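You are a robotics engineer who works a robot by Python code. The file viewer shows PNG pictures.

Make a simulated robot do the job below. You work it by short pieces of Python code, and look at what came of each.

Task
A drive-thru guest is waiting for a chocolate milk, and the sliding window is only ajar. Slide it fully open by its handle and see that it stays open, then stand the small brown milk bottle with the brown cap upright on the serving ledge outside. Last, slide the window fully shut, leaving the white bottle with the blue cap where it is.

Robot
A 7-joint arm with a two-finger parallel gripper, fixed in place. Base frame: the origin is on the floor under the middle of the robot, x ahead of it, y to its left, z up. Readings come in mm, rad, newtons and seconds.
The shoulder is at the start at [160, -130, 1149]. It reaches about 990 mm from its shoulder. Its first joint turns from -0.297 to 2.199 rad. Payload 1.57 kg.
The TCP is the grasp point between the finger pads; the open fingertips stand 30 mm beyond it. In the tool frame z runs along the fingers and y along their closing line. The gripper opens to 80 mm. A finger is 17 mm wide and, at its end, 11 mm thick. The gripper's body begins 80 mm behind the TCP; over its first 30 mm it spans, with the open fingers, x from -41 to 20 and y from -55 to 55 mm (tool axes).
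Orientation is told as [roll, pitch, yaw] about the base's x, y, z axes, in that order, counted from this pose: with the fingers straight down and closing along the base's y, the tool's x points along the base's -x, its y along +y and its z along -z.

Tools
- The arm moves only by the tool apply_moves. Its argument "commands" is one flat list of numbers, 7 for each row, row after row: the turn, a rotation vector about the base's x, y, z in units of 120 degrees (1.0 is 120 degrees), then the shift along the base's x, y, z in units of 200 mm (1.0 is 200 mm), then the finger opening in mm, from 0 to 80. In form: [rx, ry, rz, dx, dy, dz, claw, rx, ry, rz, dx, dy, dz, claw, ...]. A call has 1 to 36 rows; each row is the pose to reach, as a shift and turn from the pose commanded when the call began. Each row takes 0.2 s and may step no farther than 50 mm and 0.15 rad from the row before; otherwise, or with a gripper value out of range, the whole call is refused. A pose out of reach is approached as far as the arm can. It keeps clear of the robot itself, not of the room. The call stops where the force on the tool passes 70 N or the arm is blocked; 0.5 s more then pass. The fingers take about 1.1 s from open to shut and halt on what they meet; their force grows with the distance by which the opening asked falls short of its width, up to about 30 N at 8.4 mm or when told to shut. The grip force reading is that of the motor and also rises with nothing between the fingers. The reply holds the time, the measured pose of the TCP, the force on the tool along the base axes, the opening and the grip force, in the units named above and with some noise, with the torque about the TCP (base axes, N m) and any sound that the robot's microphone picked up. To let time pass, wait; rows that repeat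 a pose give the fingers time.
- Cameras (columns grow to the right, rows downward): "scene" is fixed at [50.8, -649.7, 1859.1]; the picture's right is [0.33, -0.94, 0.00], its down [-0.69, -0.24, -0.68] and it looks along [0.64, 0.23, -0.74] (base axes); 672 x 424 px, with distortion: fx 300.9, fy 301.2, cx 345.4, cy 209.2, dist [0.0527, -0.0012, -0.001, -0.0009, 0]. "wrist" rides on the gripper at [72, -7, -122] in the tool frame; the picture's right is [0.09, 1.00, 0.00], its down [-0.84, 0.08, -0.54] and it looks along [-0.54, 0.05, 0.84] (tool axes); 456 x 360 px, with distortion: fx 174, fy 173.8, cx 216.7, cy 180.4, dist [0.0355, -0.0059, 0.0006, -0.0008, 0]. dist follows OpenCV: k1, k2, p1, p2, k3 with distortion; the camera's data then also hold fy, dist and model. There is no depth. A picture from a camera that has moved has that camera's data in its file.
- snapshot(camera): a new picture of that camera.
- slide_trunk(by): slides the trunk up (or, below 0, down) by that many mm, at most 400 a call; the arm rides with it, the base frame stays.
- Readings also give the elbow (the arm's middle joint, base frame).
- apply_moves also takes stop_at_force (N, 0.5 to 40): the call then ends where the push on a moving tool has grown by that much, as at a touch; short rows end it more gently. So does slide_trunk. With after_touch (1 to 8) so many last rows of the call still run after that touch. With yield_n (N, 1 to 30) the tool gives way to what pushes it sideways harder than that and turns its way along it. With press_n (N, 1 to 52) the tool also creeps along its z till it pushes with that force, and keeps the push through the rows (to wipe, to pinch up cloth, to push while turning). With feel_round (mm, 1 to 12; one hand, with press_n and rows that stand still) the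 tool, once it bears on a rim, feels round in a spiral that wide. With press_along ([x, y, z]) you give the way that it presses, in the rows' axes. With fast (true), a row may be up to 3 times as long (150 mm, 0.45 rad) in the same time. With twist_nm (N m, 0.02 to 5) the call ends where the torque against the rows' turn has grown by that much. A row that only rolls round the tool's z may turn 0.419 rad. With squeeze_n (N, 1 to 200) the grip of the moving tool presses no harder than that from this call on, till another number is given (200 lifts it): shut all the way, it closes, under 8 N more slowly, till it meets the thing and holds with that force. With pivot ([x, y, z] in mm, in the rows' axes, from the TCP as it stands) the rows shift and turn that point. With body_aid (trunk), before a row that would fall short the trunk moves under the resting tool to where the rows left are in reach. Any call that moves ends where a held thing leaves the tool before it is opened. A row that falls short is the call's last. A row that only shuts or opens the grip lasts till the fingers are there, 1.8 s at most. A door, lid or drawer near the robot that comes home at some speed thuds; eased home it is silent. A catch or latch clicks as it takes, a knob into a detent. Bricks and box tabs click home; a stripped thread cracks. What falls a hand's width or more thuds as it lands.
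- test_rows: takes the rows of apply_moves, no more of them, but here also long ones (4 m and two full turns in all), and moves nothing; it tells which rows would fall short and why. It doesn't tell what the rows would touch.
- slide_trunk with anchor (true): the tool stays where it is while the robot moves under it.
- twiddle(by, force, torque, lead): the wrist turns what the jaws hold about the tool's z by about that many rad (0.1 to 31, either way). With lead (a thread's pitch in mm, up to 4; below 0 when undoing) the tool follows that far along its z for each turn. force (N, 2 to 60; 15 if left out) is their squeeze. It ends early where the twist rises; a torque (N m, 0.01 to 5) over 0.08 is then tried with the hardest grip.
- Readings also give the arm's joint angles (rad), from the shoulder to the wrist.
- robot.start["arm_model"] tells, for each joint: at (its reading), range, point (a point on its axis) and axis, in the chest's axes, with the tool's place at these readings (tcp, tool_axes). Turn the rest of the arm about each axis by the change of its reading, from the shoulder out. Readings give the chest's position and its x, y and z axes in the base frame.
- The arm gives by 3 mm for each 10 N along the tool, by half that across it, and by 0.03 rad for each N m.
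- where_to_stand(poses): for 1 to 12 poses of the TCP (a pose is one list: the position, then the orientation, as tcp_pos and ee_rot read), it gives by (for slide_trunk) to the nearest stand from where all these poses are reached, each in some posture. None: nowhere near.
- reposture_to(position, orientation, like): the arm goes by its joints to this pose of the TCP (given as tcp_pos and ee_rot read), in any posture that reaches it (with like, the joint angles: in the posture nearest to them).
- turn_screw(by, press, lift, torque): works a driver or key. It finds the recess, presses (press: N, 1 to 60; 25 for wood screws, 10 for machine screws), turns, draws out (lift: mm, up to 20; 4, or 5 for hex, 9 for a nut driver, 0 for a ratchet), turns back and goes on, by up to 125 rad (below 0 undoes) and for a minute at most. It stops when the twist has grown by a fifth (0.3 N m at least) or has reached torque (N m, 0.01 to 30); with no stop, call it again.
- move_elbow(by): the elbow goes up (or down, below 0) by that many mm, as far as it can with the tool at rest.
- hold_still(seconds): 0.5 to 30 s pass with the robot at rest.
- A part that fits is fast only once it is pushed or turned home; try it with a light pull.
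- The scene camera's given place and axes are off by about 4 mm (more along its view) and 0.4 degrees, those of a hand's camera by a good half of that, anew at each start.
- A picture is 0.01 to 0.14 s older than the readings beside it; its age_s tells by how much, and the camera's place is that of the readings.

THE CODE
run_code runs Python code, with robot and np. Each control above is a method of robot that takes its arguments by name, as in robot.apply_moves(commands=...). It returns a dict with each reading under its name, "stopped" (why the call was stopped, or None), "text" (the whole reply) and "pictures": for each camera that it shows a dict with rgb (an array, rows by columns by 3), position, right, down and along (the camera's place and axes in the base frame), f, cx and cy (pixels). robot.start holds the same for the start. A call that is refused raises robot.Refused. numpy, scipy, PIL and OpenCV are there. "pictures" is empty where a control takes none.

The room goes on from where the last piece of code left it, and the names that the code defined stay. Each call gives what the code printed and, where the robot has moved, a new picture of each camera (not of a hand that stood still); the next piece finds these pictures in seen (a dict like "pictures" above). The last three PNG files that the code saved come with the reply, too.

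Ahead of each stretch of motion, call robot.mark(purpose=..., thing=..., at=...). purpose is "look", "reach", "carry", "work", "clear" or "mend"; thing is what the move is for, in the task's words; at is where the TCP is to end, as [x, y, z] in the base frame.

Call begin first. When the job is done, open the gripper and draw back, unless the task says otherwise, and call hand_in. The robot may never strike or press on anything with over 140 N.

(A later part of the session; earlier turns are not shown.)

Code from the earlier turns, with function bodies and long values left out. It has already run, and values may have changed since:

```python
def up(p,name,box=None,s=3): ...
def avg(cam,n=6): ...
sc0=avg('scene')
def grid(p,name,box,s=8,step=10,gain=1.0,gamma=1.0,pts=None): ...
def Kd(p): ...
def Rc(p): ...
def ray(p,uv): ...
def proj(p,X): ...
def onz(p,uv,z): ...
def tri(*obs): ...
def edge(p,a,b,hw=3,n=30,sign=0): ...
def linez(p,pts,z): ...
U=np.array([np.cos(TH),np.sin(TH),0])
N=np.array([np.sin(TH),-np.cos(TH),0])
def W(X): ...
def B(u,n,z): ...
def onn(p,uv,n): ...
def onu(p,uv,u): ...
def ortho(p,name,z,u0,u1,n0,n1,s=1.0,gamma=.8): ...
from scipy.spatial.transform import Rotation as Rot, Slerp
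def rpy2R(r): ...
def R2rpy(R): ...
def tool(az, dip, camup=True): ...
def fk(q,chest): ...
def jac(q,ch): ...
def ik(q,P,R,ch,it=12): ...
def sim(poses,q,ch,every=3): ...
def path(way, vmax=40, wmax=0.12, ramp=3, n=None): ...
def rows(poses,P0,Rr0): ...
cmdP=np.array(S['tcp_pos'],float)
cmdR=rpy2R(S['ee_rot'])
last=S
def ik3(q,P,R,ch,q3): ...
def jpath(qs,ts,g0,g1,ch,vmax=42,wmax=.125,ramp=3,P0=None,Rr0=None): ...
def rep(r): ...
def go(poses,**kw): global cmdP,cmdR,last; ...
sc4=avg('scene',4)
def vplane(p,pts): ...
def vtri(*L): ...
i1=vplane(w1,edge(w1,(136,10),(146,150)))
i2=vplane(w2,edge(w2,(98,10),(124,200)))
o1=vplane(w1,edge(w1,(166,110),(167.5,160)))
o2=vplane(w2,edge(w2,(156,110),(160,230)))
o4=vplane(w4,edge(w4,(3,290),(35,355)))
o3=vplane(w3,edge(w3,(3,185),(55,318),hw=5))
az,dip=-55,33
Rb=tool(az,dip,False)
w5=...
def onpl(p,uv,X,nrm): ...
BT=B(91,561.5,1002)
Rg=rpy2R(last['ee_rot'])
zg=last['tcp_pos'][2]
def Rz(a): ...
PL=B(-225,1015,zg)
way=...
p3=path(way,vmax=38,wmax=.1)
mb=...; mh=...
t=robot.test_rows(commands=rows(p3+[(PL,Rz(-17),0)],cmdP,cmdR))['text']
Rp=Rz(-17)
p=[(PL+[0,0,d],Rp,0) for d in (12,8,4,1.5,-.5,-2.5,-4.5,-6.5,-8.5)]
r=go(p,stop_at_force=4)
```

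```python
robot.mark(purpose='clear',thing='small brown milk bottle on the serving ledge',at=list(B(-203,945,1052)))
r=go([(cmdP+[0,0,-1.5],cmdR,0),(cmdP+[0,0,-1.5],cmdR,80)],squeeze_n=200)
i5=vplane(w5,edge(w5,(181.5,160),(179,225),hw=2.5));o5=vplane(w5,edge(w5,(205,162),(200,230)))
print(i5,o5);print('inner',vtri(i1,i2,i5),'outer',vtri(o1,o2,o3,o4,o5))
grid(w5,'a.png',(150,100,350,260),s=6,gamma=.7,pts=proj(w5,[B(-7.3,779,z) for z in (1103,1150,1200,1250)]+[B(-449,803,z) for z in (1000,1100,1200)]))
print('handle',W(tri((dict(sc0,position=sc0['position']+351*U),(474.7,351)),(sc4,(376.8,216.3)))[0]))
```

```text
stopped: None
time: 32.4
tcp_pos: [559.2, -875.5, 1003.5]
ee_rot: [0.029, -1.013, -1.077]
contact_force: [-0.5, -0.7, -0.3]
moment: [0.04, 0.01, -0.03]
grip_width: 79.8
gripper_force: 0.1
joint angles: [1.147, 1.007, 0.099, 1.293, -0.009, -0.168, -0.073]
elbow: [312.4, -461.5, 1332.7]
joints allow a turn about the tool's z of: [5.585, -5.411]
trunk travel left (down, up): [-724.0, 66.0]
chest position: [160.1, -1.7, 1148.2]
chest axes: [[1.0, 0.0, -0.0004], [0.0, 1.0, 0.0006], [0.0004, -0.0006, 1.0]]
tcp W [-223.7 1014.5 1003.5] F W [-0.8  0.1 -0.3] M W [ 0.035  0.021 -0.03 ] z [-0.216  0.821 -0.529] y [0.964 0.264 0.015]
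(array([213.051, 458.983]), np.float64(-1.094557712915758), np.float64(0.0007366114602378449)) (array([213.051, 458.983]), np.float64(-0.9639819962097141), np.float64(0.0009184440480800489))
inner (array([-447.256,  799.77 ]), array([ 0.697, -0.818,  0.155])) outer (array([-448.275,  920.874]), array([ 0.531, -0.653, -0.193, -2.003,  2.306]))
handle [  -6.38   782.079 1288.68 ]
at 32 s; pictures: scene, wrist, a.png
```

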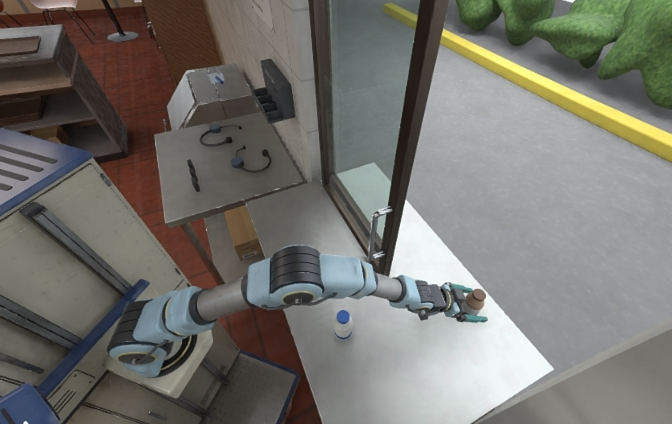

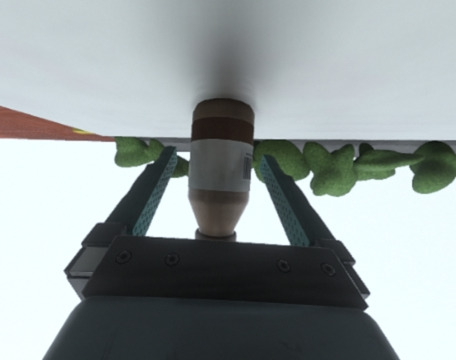

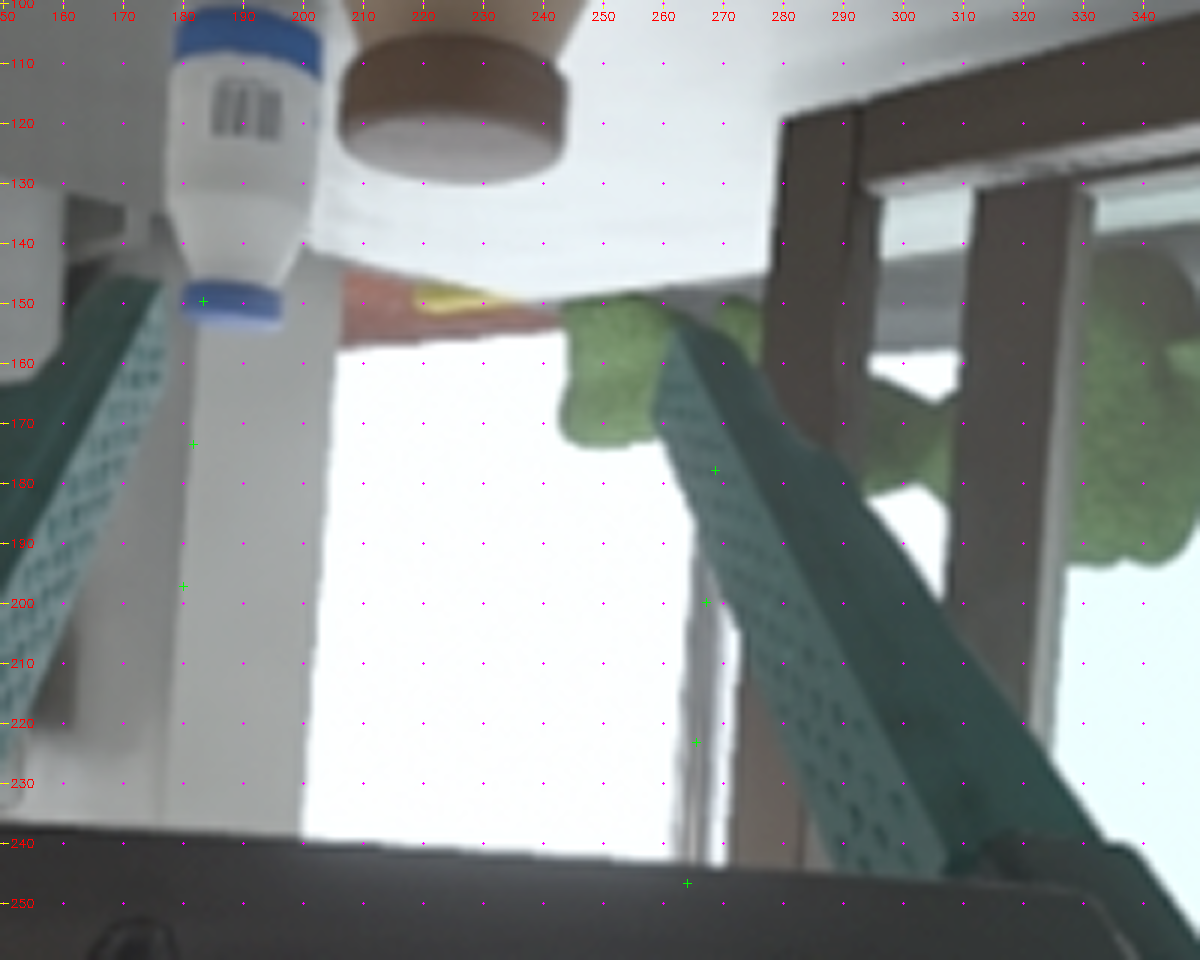

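```python
Rc_=tool(-30,10,False);hh=np.cos(np.radians(-30))*N+np.sin(np.radians(-30))*U
HG=B(-7,782,1212)-14*hh;print(W(HG))
way=[(cmdP,cmdR,80),(B(-206,948,1052),cmdR,80),(B(-160,810,1140),tool(-20,22,False),64),(B(-75,712,1195),tool(-26,13,False),50),(B(8,718,1210),Rc_,50),(B(9,750,1212),Rc_,50),(HG,Rc_,50)]
p4=path(way,vmax=32,wmax=.1,ramp=4)
def clear(P,R,g):
    m=1e9
    for s in (-1,1):
        for y in (g/2,g/2+11):
            for z in np.arange(-60,31,5):
                c=W(P+R@[0,s*y,z]);m=min(m,np.hypot(c[0]+7,c[1]-782)-9,np.hypot(max(0,-23-c[0]),max(0,826-c[1],c[1]-900)))
    return m
for P,R,g in p4: print(W(P).round(),round(g),round(clear(P,R,g)),'cam',W(P+R@[72,-7,-135]).round())
t=robot.test_rows(commands=rows(p4+[(HG-440*U,Rc_,0),(HG-425*U-110*hh,Rc_,50)],cmdP,cmdR))['text'];print(t)
```

```text
[  -0.     769.876 1212.   ]
[-221. 1009. 1008.] 80 154 cam [-188.  860. 1018.]
[-219.  999. 1016.] 80 147 cam [-185.  849. 1026.]
[-215.  982. 1028.] 80 137 cam [-182.  833. 1038.]
[-209.  960. 1044.] 80 126 cam [-176.  811. 1054.]
[-203.  935. 1061.] 79 118 cam [-169.  786. 1070.]
[-196.  910. 1077.] 76 112 cam [-161.  761. 1084.]
[-189.  885. 1094.] 73 105 cam [-152.  736. 1096.]
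[-181.  860. 1110.] 70 98 cam [-141.  712. 1106.]
[-171.  835. 1125.] 67 93 cam [-129.  688. 1115.]
[-160.  810. 1140.] 64 85 cam [-115.  665. 1124.]
[-147.  785. 1153.] 61 79 cam [ -99.  641. 1132.]
[-133.  761. 1165.] 58 75 cam [ -82.  618. 1139.]
[-116.  737. 1176.] 56 70 cam [ -63.  597. 1145.]
[ -95.  718. 1188.] 53 60 cam [ -39.  580. 1151.]
[ -66.  712. 1197.] 50 40 cam [  -7.  577. 1156.]
[ -36.  713. 1203.] 50 19 cam [  27.  580. 1159.]
[  -6.  715. 1207.] 50 21 cam [  60.  585. 1161.]
[   9.  731. 1211.] 50 17 cam [  75.  601. 1164.]
[   9.  752. 1212.] 50 15 cam [  76.  622. 1165.]
[   4.  764. 1212.] 50 16 cam [  70.  635. 1165.]
[  -0.  770. 1212.] 50 13 cam [  67.  640. 1165.]
every row is in reach
at 32 s; pictures: scene, wrist
```

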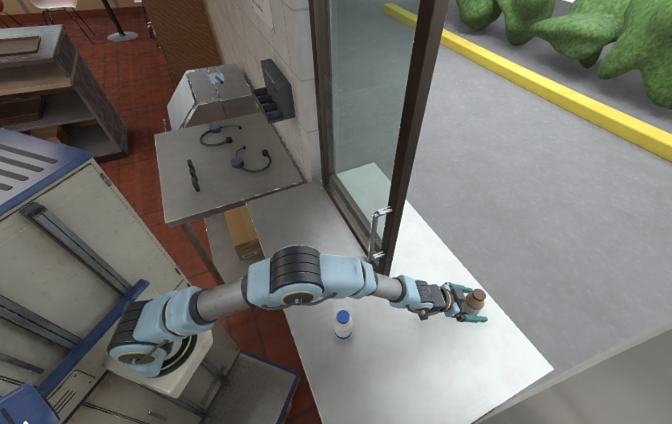

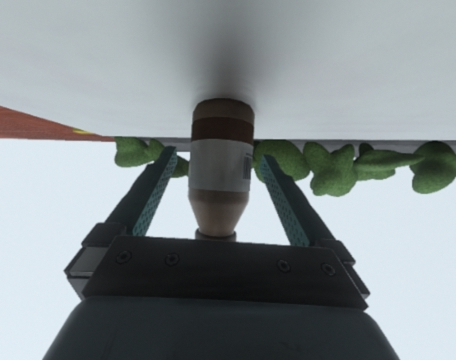

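```python
way=[(cmdP,cmdR,80),(B(-207,950,1056),cmdR,80),(B(-162,815,1172),tool(-20,23,False),64),(B(-78,708,1207),tool(-26,13,False),50),(B(8,712,1212),Rc_,50),(B(9,750,1212),Rc_,48),(HG,Rc_,46)]
p4=path(way,vmax=32,wmax=.1,ramp=4)
print(min(clear(*x) for x in p4))
t=robot.test_rows(commands=rows(p4+[(HG-440*U,Rc_,0),(HG-425*U-110*hh,Rc_,50)],cmdP,cmdR))['text'];print(t)
if t.startswith('every'):
    robot.mark(purpose='reach',thing='sliding window handle',at=list(HG))
    r=go(p4)
    if r['stopped'] is None and np.linalg.norm(r['contact_force'])<4 and np.linalg.norm(np.array(r['tcp_pos'])-HG)<4:
        r=go([(HG,Rc_,0)])
    w7=avg('wrist',3);sc7=avg('scene',4)
    grid(sc7,'a.png',(330,195,410,275),s=12,gamma=.7)
```

```text
13.53829969440892
every row is in reach
stopped: None
time: 37.8
tcp_pos: [542.5, -544.9, 1211.2]
ee_rot: [0.017, -1.397, -1.324]
contact_force: [-0.8, -0.6, 0.2]
moment: [0.0, 0.01, -0.01]
grip_width: 46.0
gripper_force: 0.1
joint angles: [0.672, 0.284, 0.131, 2.265, 0.932, -1.023, -0.496]
elbow: [281.3, -216.6, 1525.9]
joints allow a turn about the tool's z of: [3.665, -2.618]
trunk travel left (down, up): [-724.0, 66.0]
chest position: [160.4, -0.1, 1148.6]
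chest axes: [[1.0, 0.0, -0.0004], [0.0, 1.0, 0.0001], [0.0004, -0.0001, 1.0]]
tcp W [  -1.7  768.9 1211.2] F W [-1.  -0.1  0.2] M W [ 0.007 -0.007 -0.01 ] z [-0.491  0.854 -0.173] y [0.867 0.498 0.003]
stopped: None
time: 38.8
tcp_pos: [543.7, -544.1, 1210.6]
ee_rot: [0.007, -1.398, -1.316]
contact_force: [0.0, -0.9, 0.2]
mean force: [0.11, -0.16, 0.24]
moment: [-0.08, -0.01, 0.05]
grip_width: 16.0
gripper_force: 30.0
joint angles: [0.67, 0.286, 0.133, 2.264, 0.935, -1.025, -0.497]
elbow: [280.3, -218.6, 1523.7]
joints allow a turn about the tool's z of: [3.665, -2.618]
trunk travel left (down, up): [-724.0, 66.0]
chest position: [160.4, -0.2, 1148.6]
chest axes: [[1.0, 0.0, -0.0004], [0.0, 1.0, 0.0001], [0.0004, -0.0001, 1.0]]
tcp W [  -0.3  769.2 1210.6] F W [-0.6  0.6  0.2] M W [-0.064 -0.049  0.05 ] z [-0.492  0.853 -0.172] y [0.866 0.5   0.001]
at 39 s; pictures: scene, wrist, a.png
```

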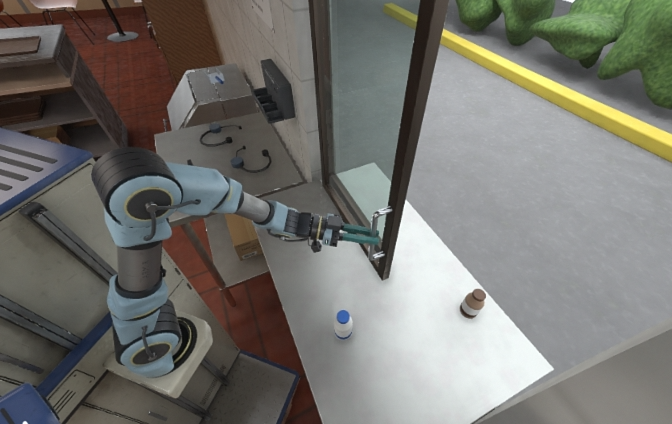

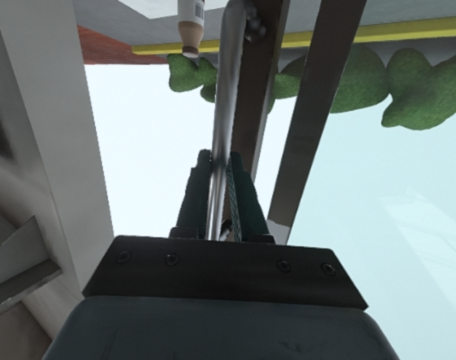

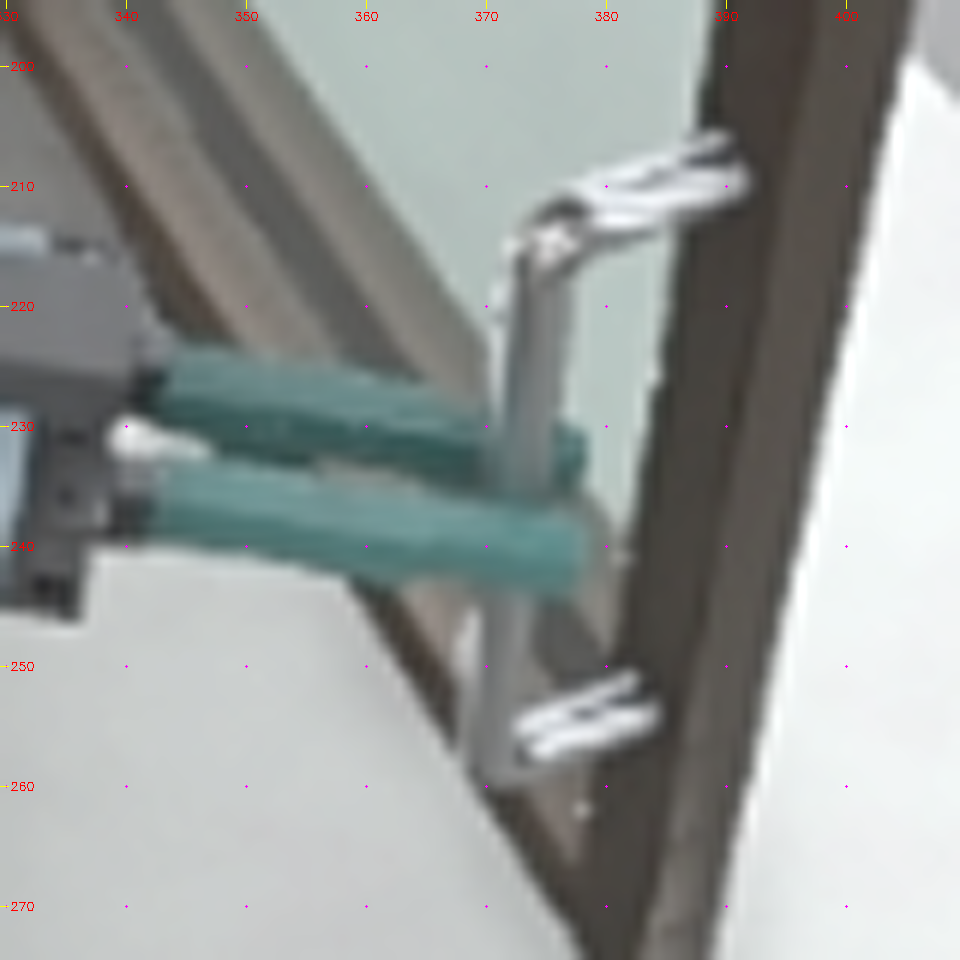

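```python
robot.mark(purpose='work',thing='sliding window handle',at=list(HG-425*U))
p=path([(cmdP,cmdR,0),(HG-392*U,Rc_,0)],vmax=22,ramp=4)
r=go(p)
if r['stopped'] is None and np.linalg.norm(r['contact_force'])<12 and r['grip_width']>12:
    p=[(HG-d*U,Rc_,0) for d in (397,402,407,412,416,419,422,425,428,431,434,437,440,443)]
    r=go(p,stop_at_force=14)
w8=avg('wrist',3);sc8=avg('scene',4)
grid(sc8,'a.png',(400,300,620,424),s=6,gamma=.7)
grid(w8,'b.png',(100,0,360,260),s=4,step=20,gamma=.6)
```

```text
stopped: None
time: 43.6
tcp_pos: [268.0, -821.1, 1211.2]
ee_rot: [0.0, -1.394, -1.296]
contact_force: [1.1, 7.7, -1.4]
moment: [-0.06, 0.0, 0.26]
grip_width: 16.0
gripper_force: 29.5
joint angles: [1.445, 0.461, -0.035, 1.957, -0.283, -0.691, 0.204]
elbow: [183.8, -344.8, 1491.1]
joints allow a turn about the tool's z of: [3.491, -5.236]
trunk travel left (down, up): [-724.0, 66.0]
chest position: [160.3, -0.2, 1148.9]
chest axes: [[1.0, 0.0, -0.0003], [0.0, 1.0, 0.0002], [0.0003, -0.0002, 1.0]]
tcp W [-391.1  770.1 1211.2] F W [ 6.2 -4.7 -1.4] M W [-0.042 -0.042  0.26 ] z [-0.481  0.859 -0.176] y [ 0.872  0.489 -0.   ]
stopped: stopped in row 10: the force on the tool changed by as much as was asked; the commanded pose now lies on the row's line, as far along as the tool got
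time: 46.1
tcp_pos: [246.3, -841.7, 1212.1]
ee_rot: [-0.002, -1.395, -1.296]
contact_force: [0.9, 2.4, 1.7]
moment: [0.21, 0.07, -0.02]
grip_width: 16.0
gripper_force: 30.0
joint angles: [1.494, 0.497, -0.03, 1.892, -0.358, -0.675, 0.258]
elbow: [176.0, -356.6, 1486.6]
joints allow a turn about the tool's z of: [3.491, -5.236]
trunk travel left (down, up): [-724.0, 66.0]
chest position: [160.1, -0.4, 1149.0]
chest axes: [[1.0, -0.0002, -0.0002], [0.0002, 1.0, 0.0002], [0.0002, -0.0002, 1.0]]
heard: click
stopped in row 10: the force on the tool changed by as much as was asked; the commanded pose now lies on the row's line, as far along as the tool got
tcp W [-421.   769.3 1212.1] F W [ 2.3 -1.1  1.7] M W [ 0.198  0.099 -0.02 ] z [-0.483  0.858 -0.175] y [ 0.871  0.49  -0.   ]
at 46 s; pictures: scene, wrist, a.png, b.png
```

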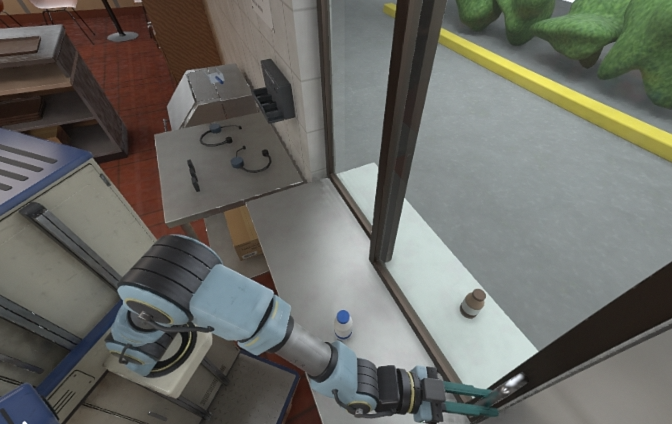

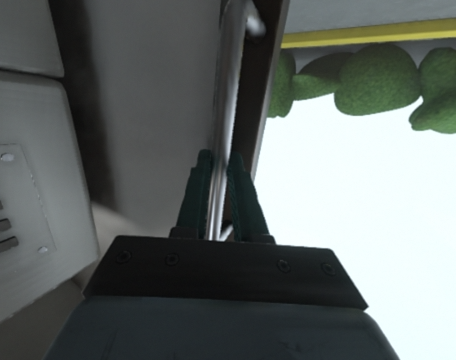

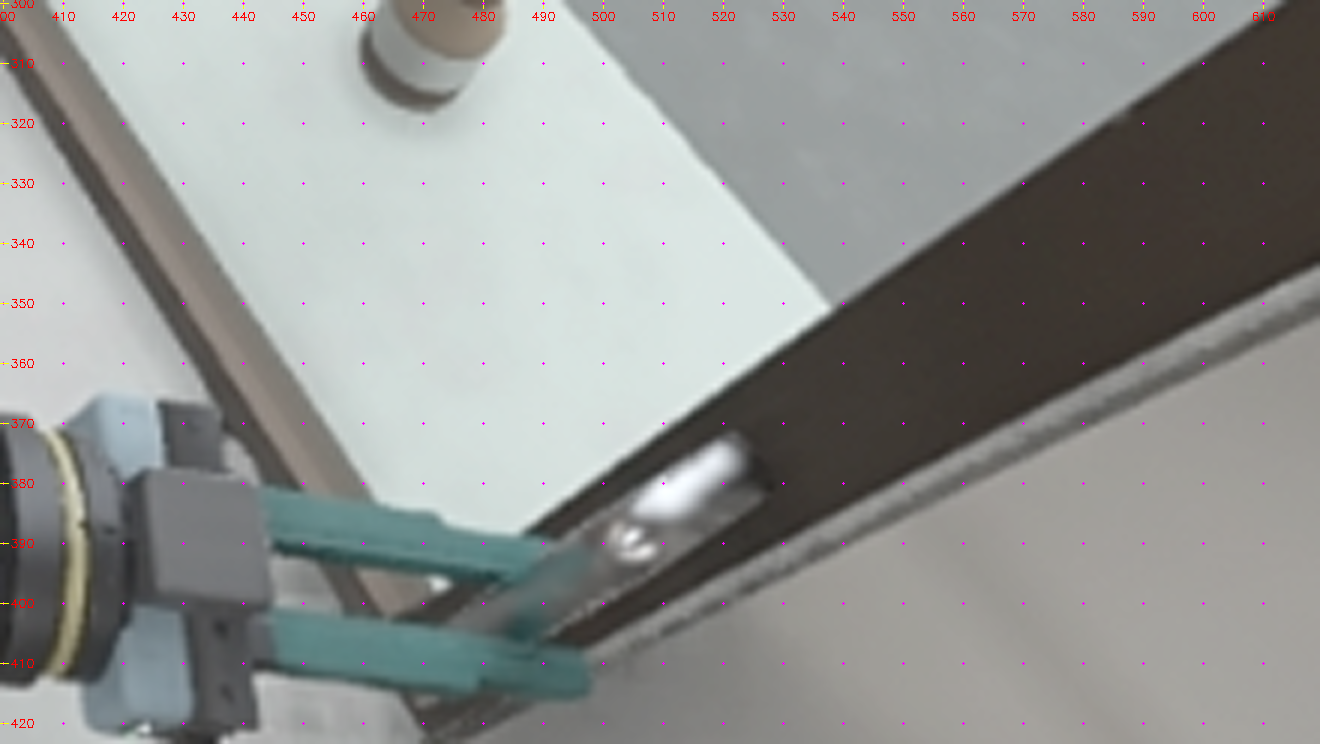

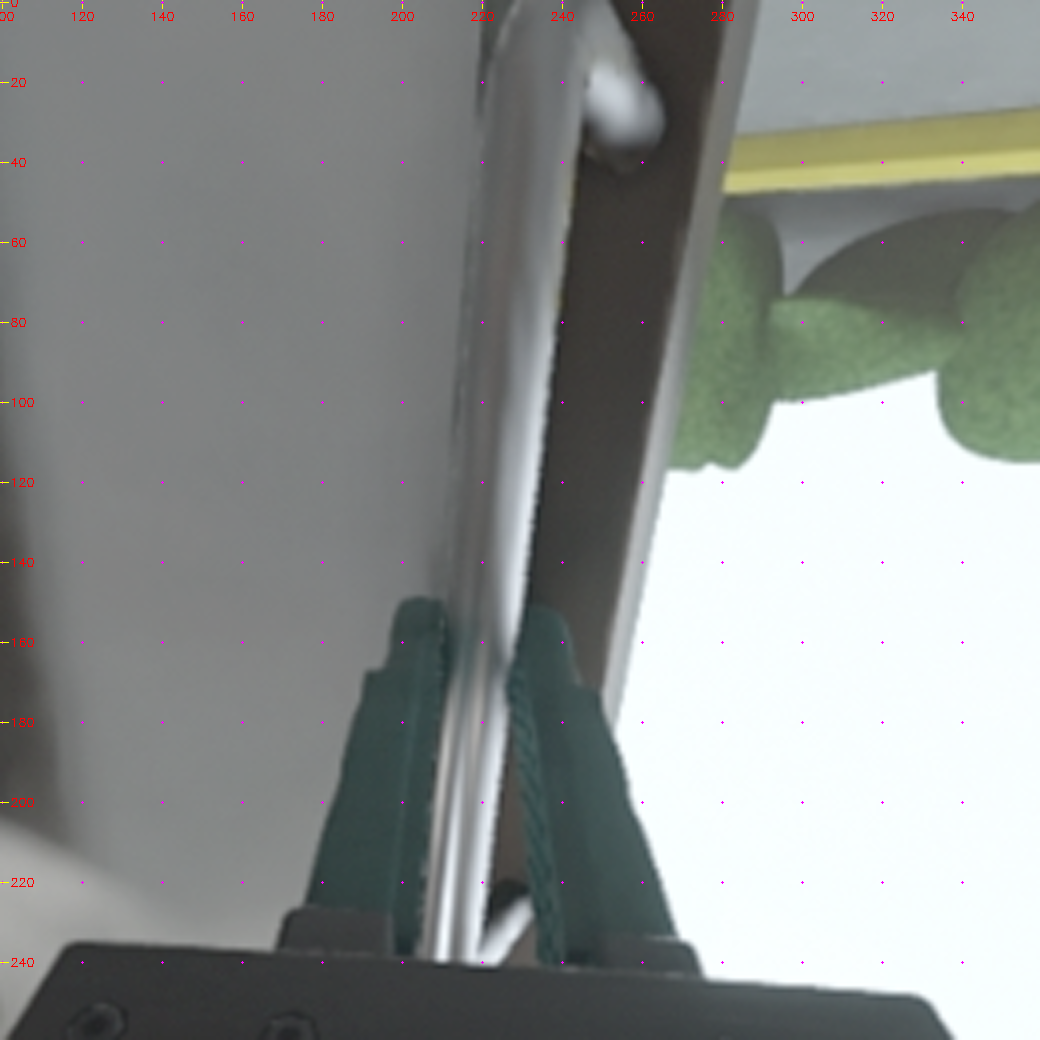

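```python
def stile(p):
    e=edge(p,(560,377),(615,346),hw=3);e2=edge(p,(545,345.5),(605,305),hw=3)
    return np.mean([W(onn(p,q,824))[0] for q in e]),np.mean([W(onn(p,q,824))[0] for q in e2])
print('stile edges (scene; jamb reads -440)',stile(sc8))
END=cmdP-125*hh+[0,0,20]
robot.mark(purpose='clear',thing='sliding window handle',at=list(END))
p=[(cmdP,cmdR,44)]+path([(cmdP,cmdR,44),(cmdP-35*hh+[0,0,6],cmdR,46),(END,cmdR,80)],vmax=28,ramp=2)
r=go(p)
w9=avg('wrist',4);sc9=avg('scene',5)
print('after',stile(sc9))
grid(sc9,'a.png',(310,230,600,424),s=4,step=20,gamma=.8,pts=[(342.5,316)])
grid(w9,'b.png',(0,0,456,360),s=3,step=20,gamma=.6)
```

```text
stile edges (scene; jamb reads -440) (np.float64(-440.4754581535231), np.float64(-406.7301490330929))
stopped: None
time: 48.5
tcp_pos: [213.4, -722.7, 1230.5]
ee_rot: [0.032, -1.399, -1.342]
contact_force: [0.8, -0.1, 0.0]
moment: [0.02, 0.0, 0.02]
grip_width: 80.3
gripper_force: 0.0
joint angles: [1.527, 0.237, -0.061, 2.258, -0.391, -0.791, 0.255]
elbow: [160.9, -263.1, 1532.1]
joints allow a turn about the tool's z of: [2.967, -5.236]
trunk travel left (down, up): [-724.0, 66.0]
chest position: [160.1, -0.3, 1149.0]
chest axes: [[1.0, 0.0, -0.0002], [0.0, 1.0, 0.0003], [0.0002, -0.0003, 1.0]]
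tcp W [-360.1  661.9 1230.5] F W [0.5 0.6 0. ] M W [0.014 0.014 0.02 ] z [-0.493  0.853 -0.171] y [0.865 0.501 0.005]
after (np.float64(-440.4820330357073), np.float64(-406.7204953168713))
at 49 s; pictures: scene, wrist, a.png, b.png
```

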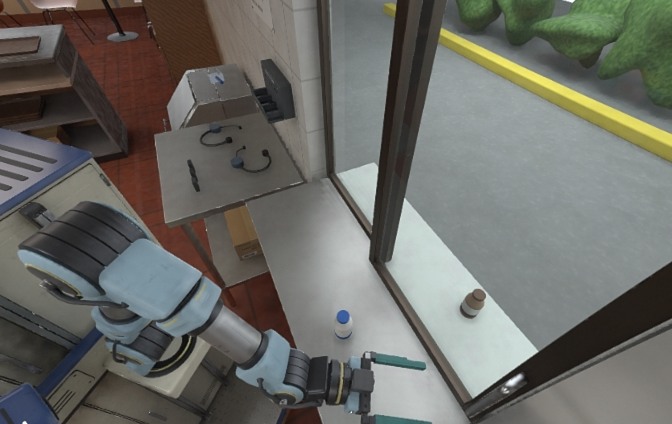

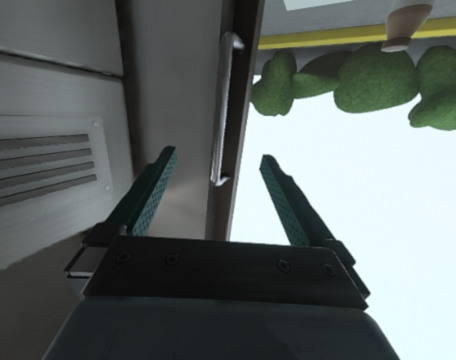

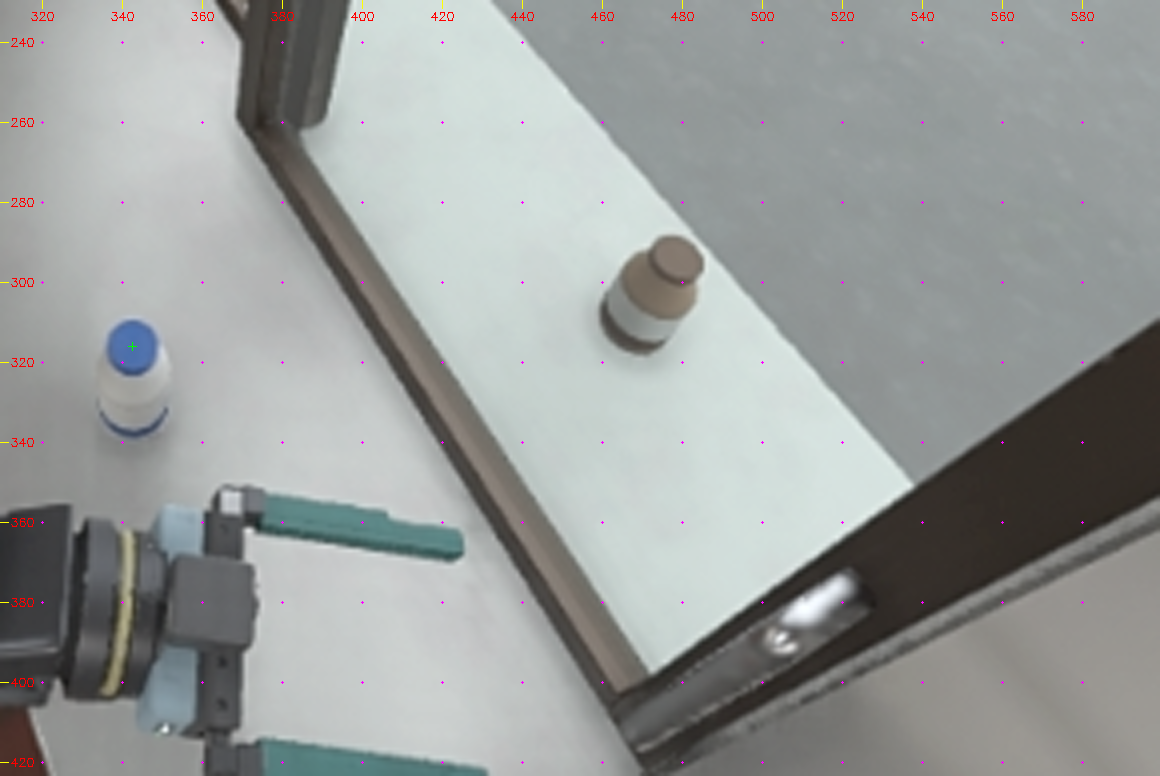

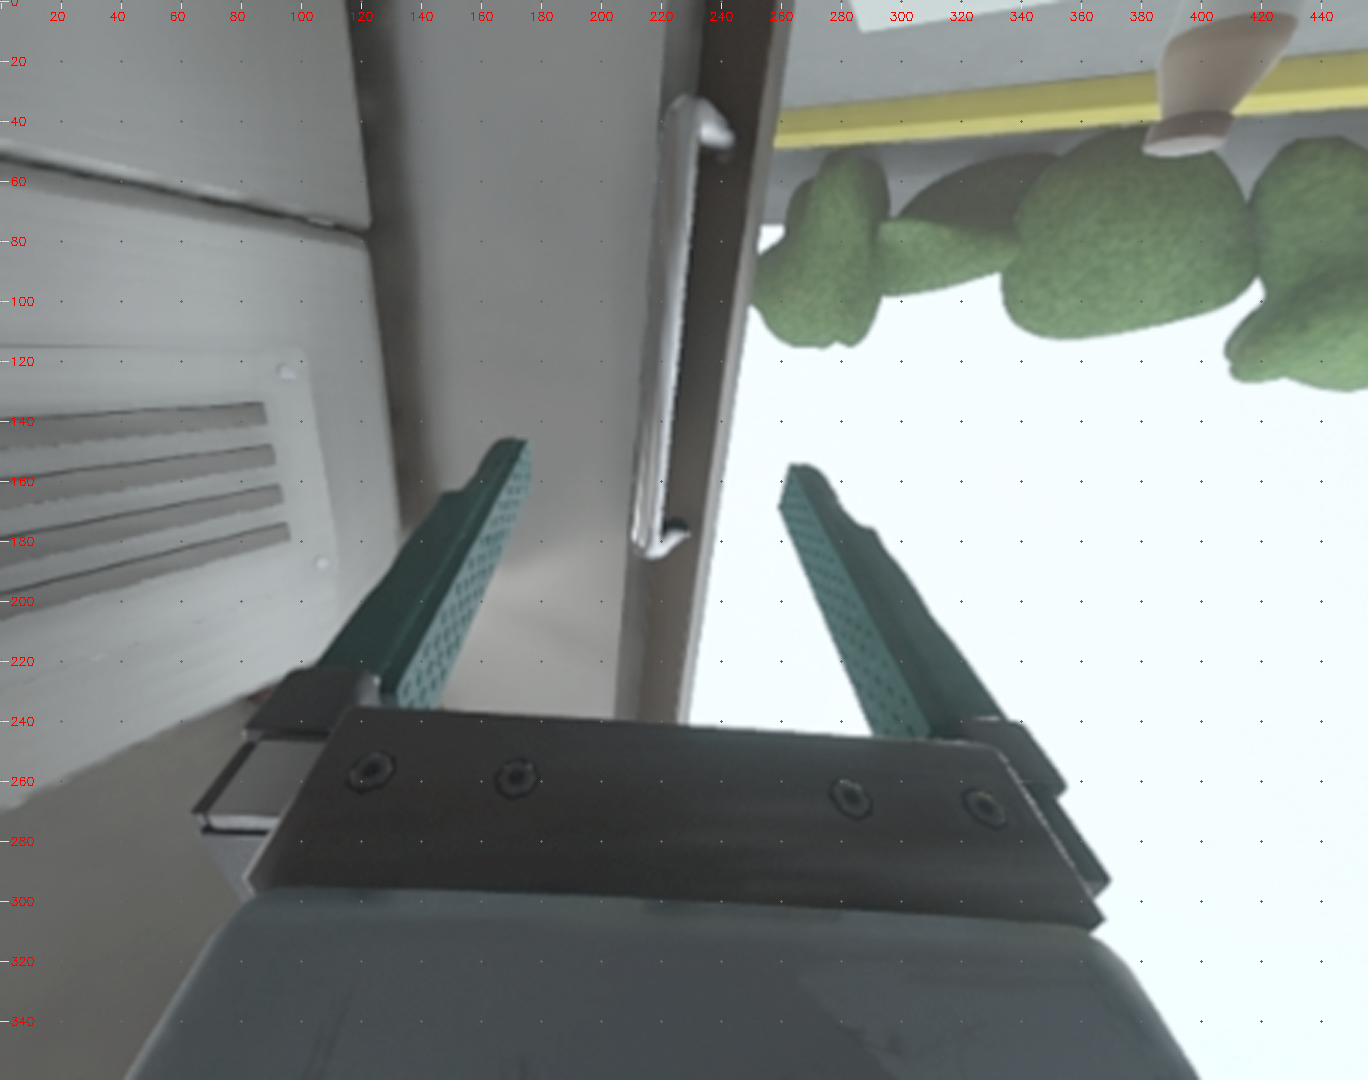

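Request:
hand_in()

```text
Handed in.
```

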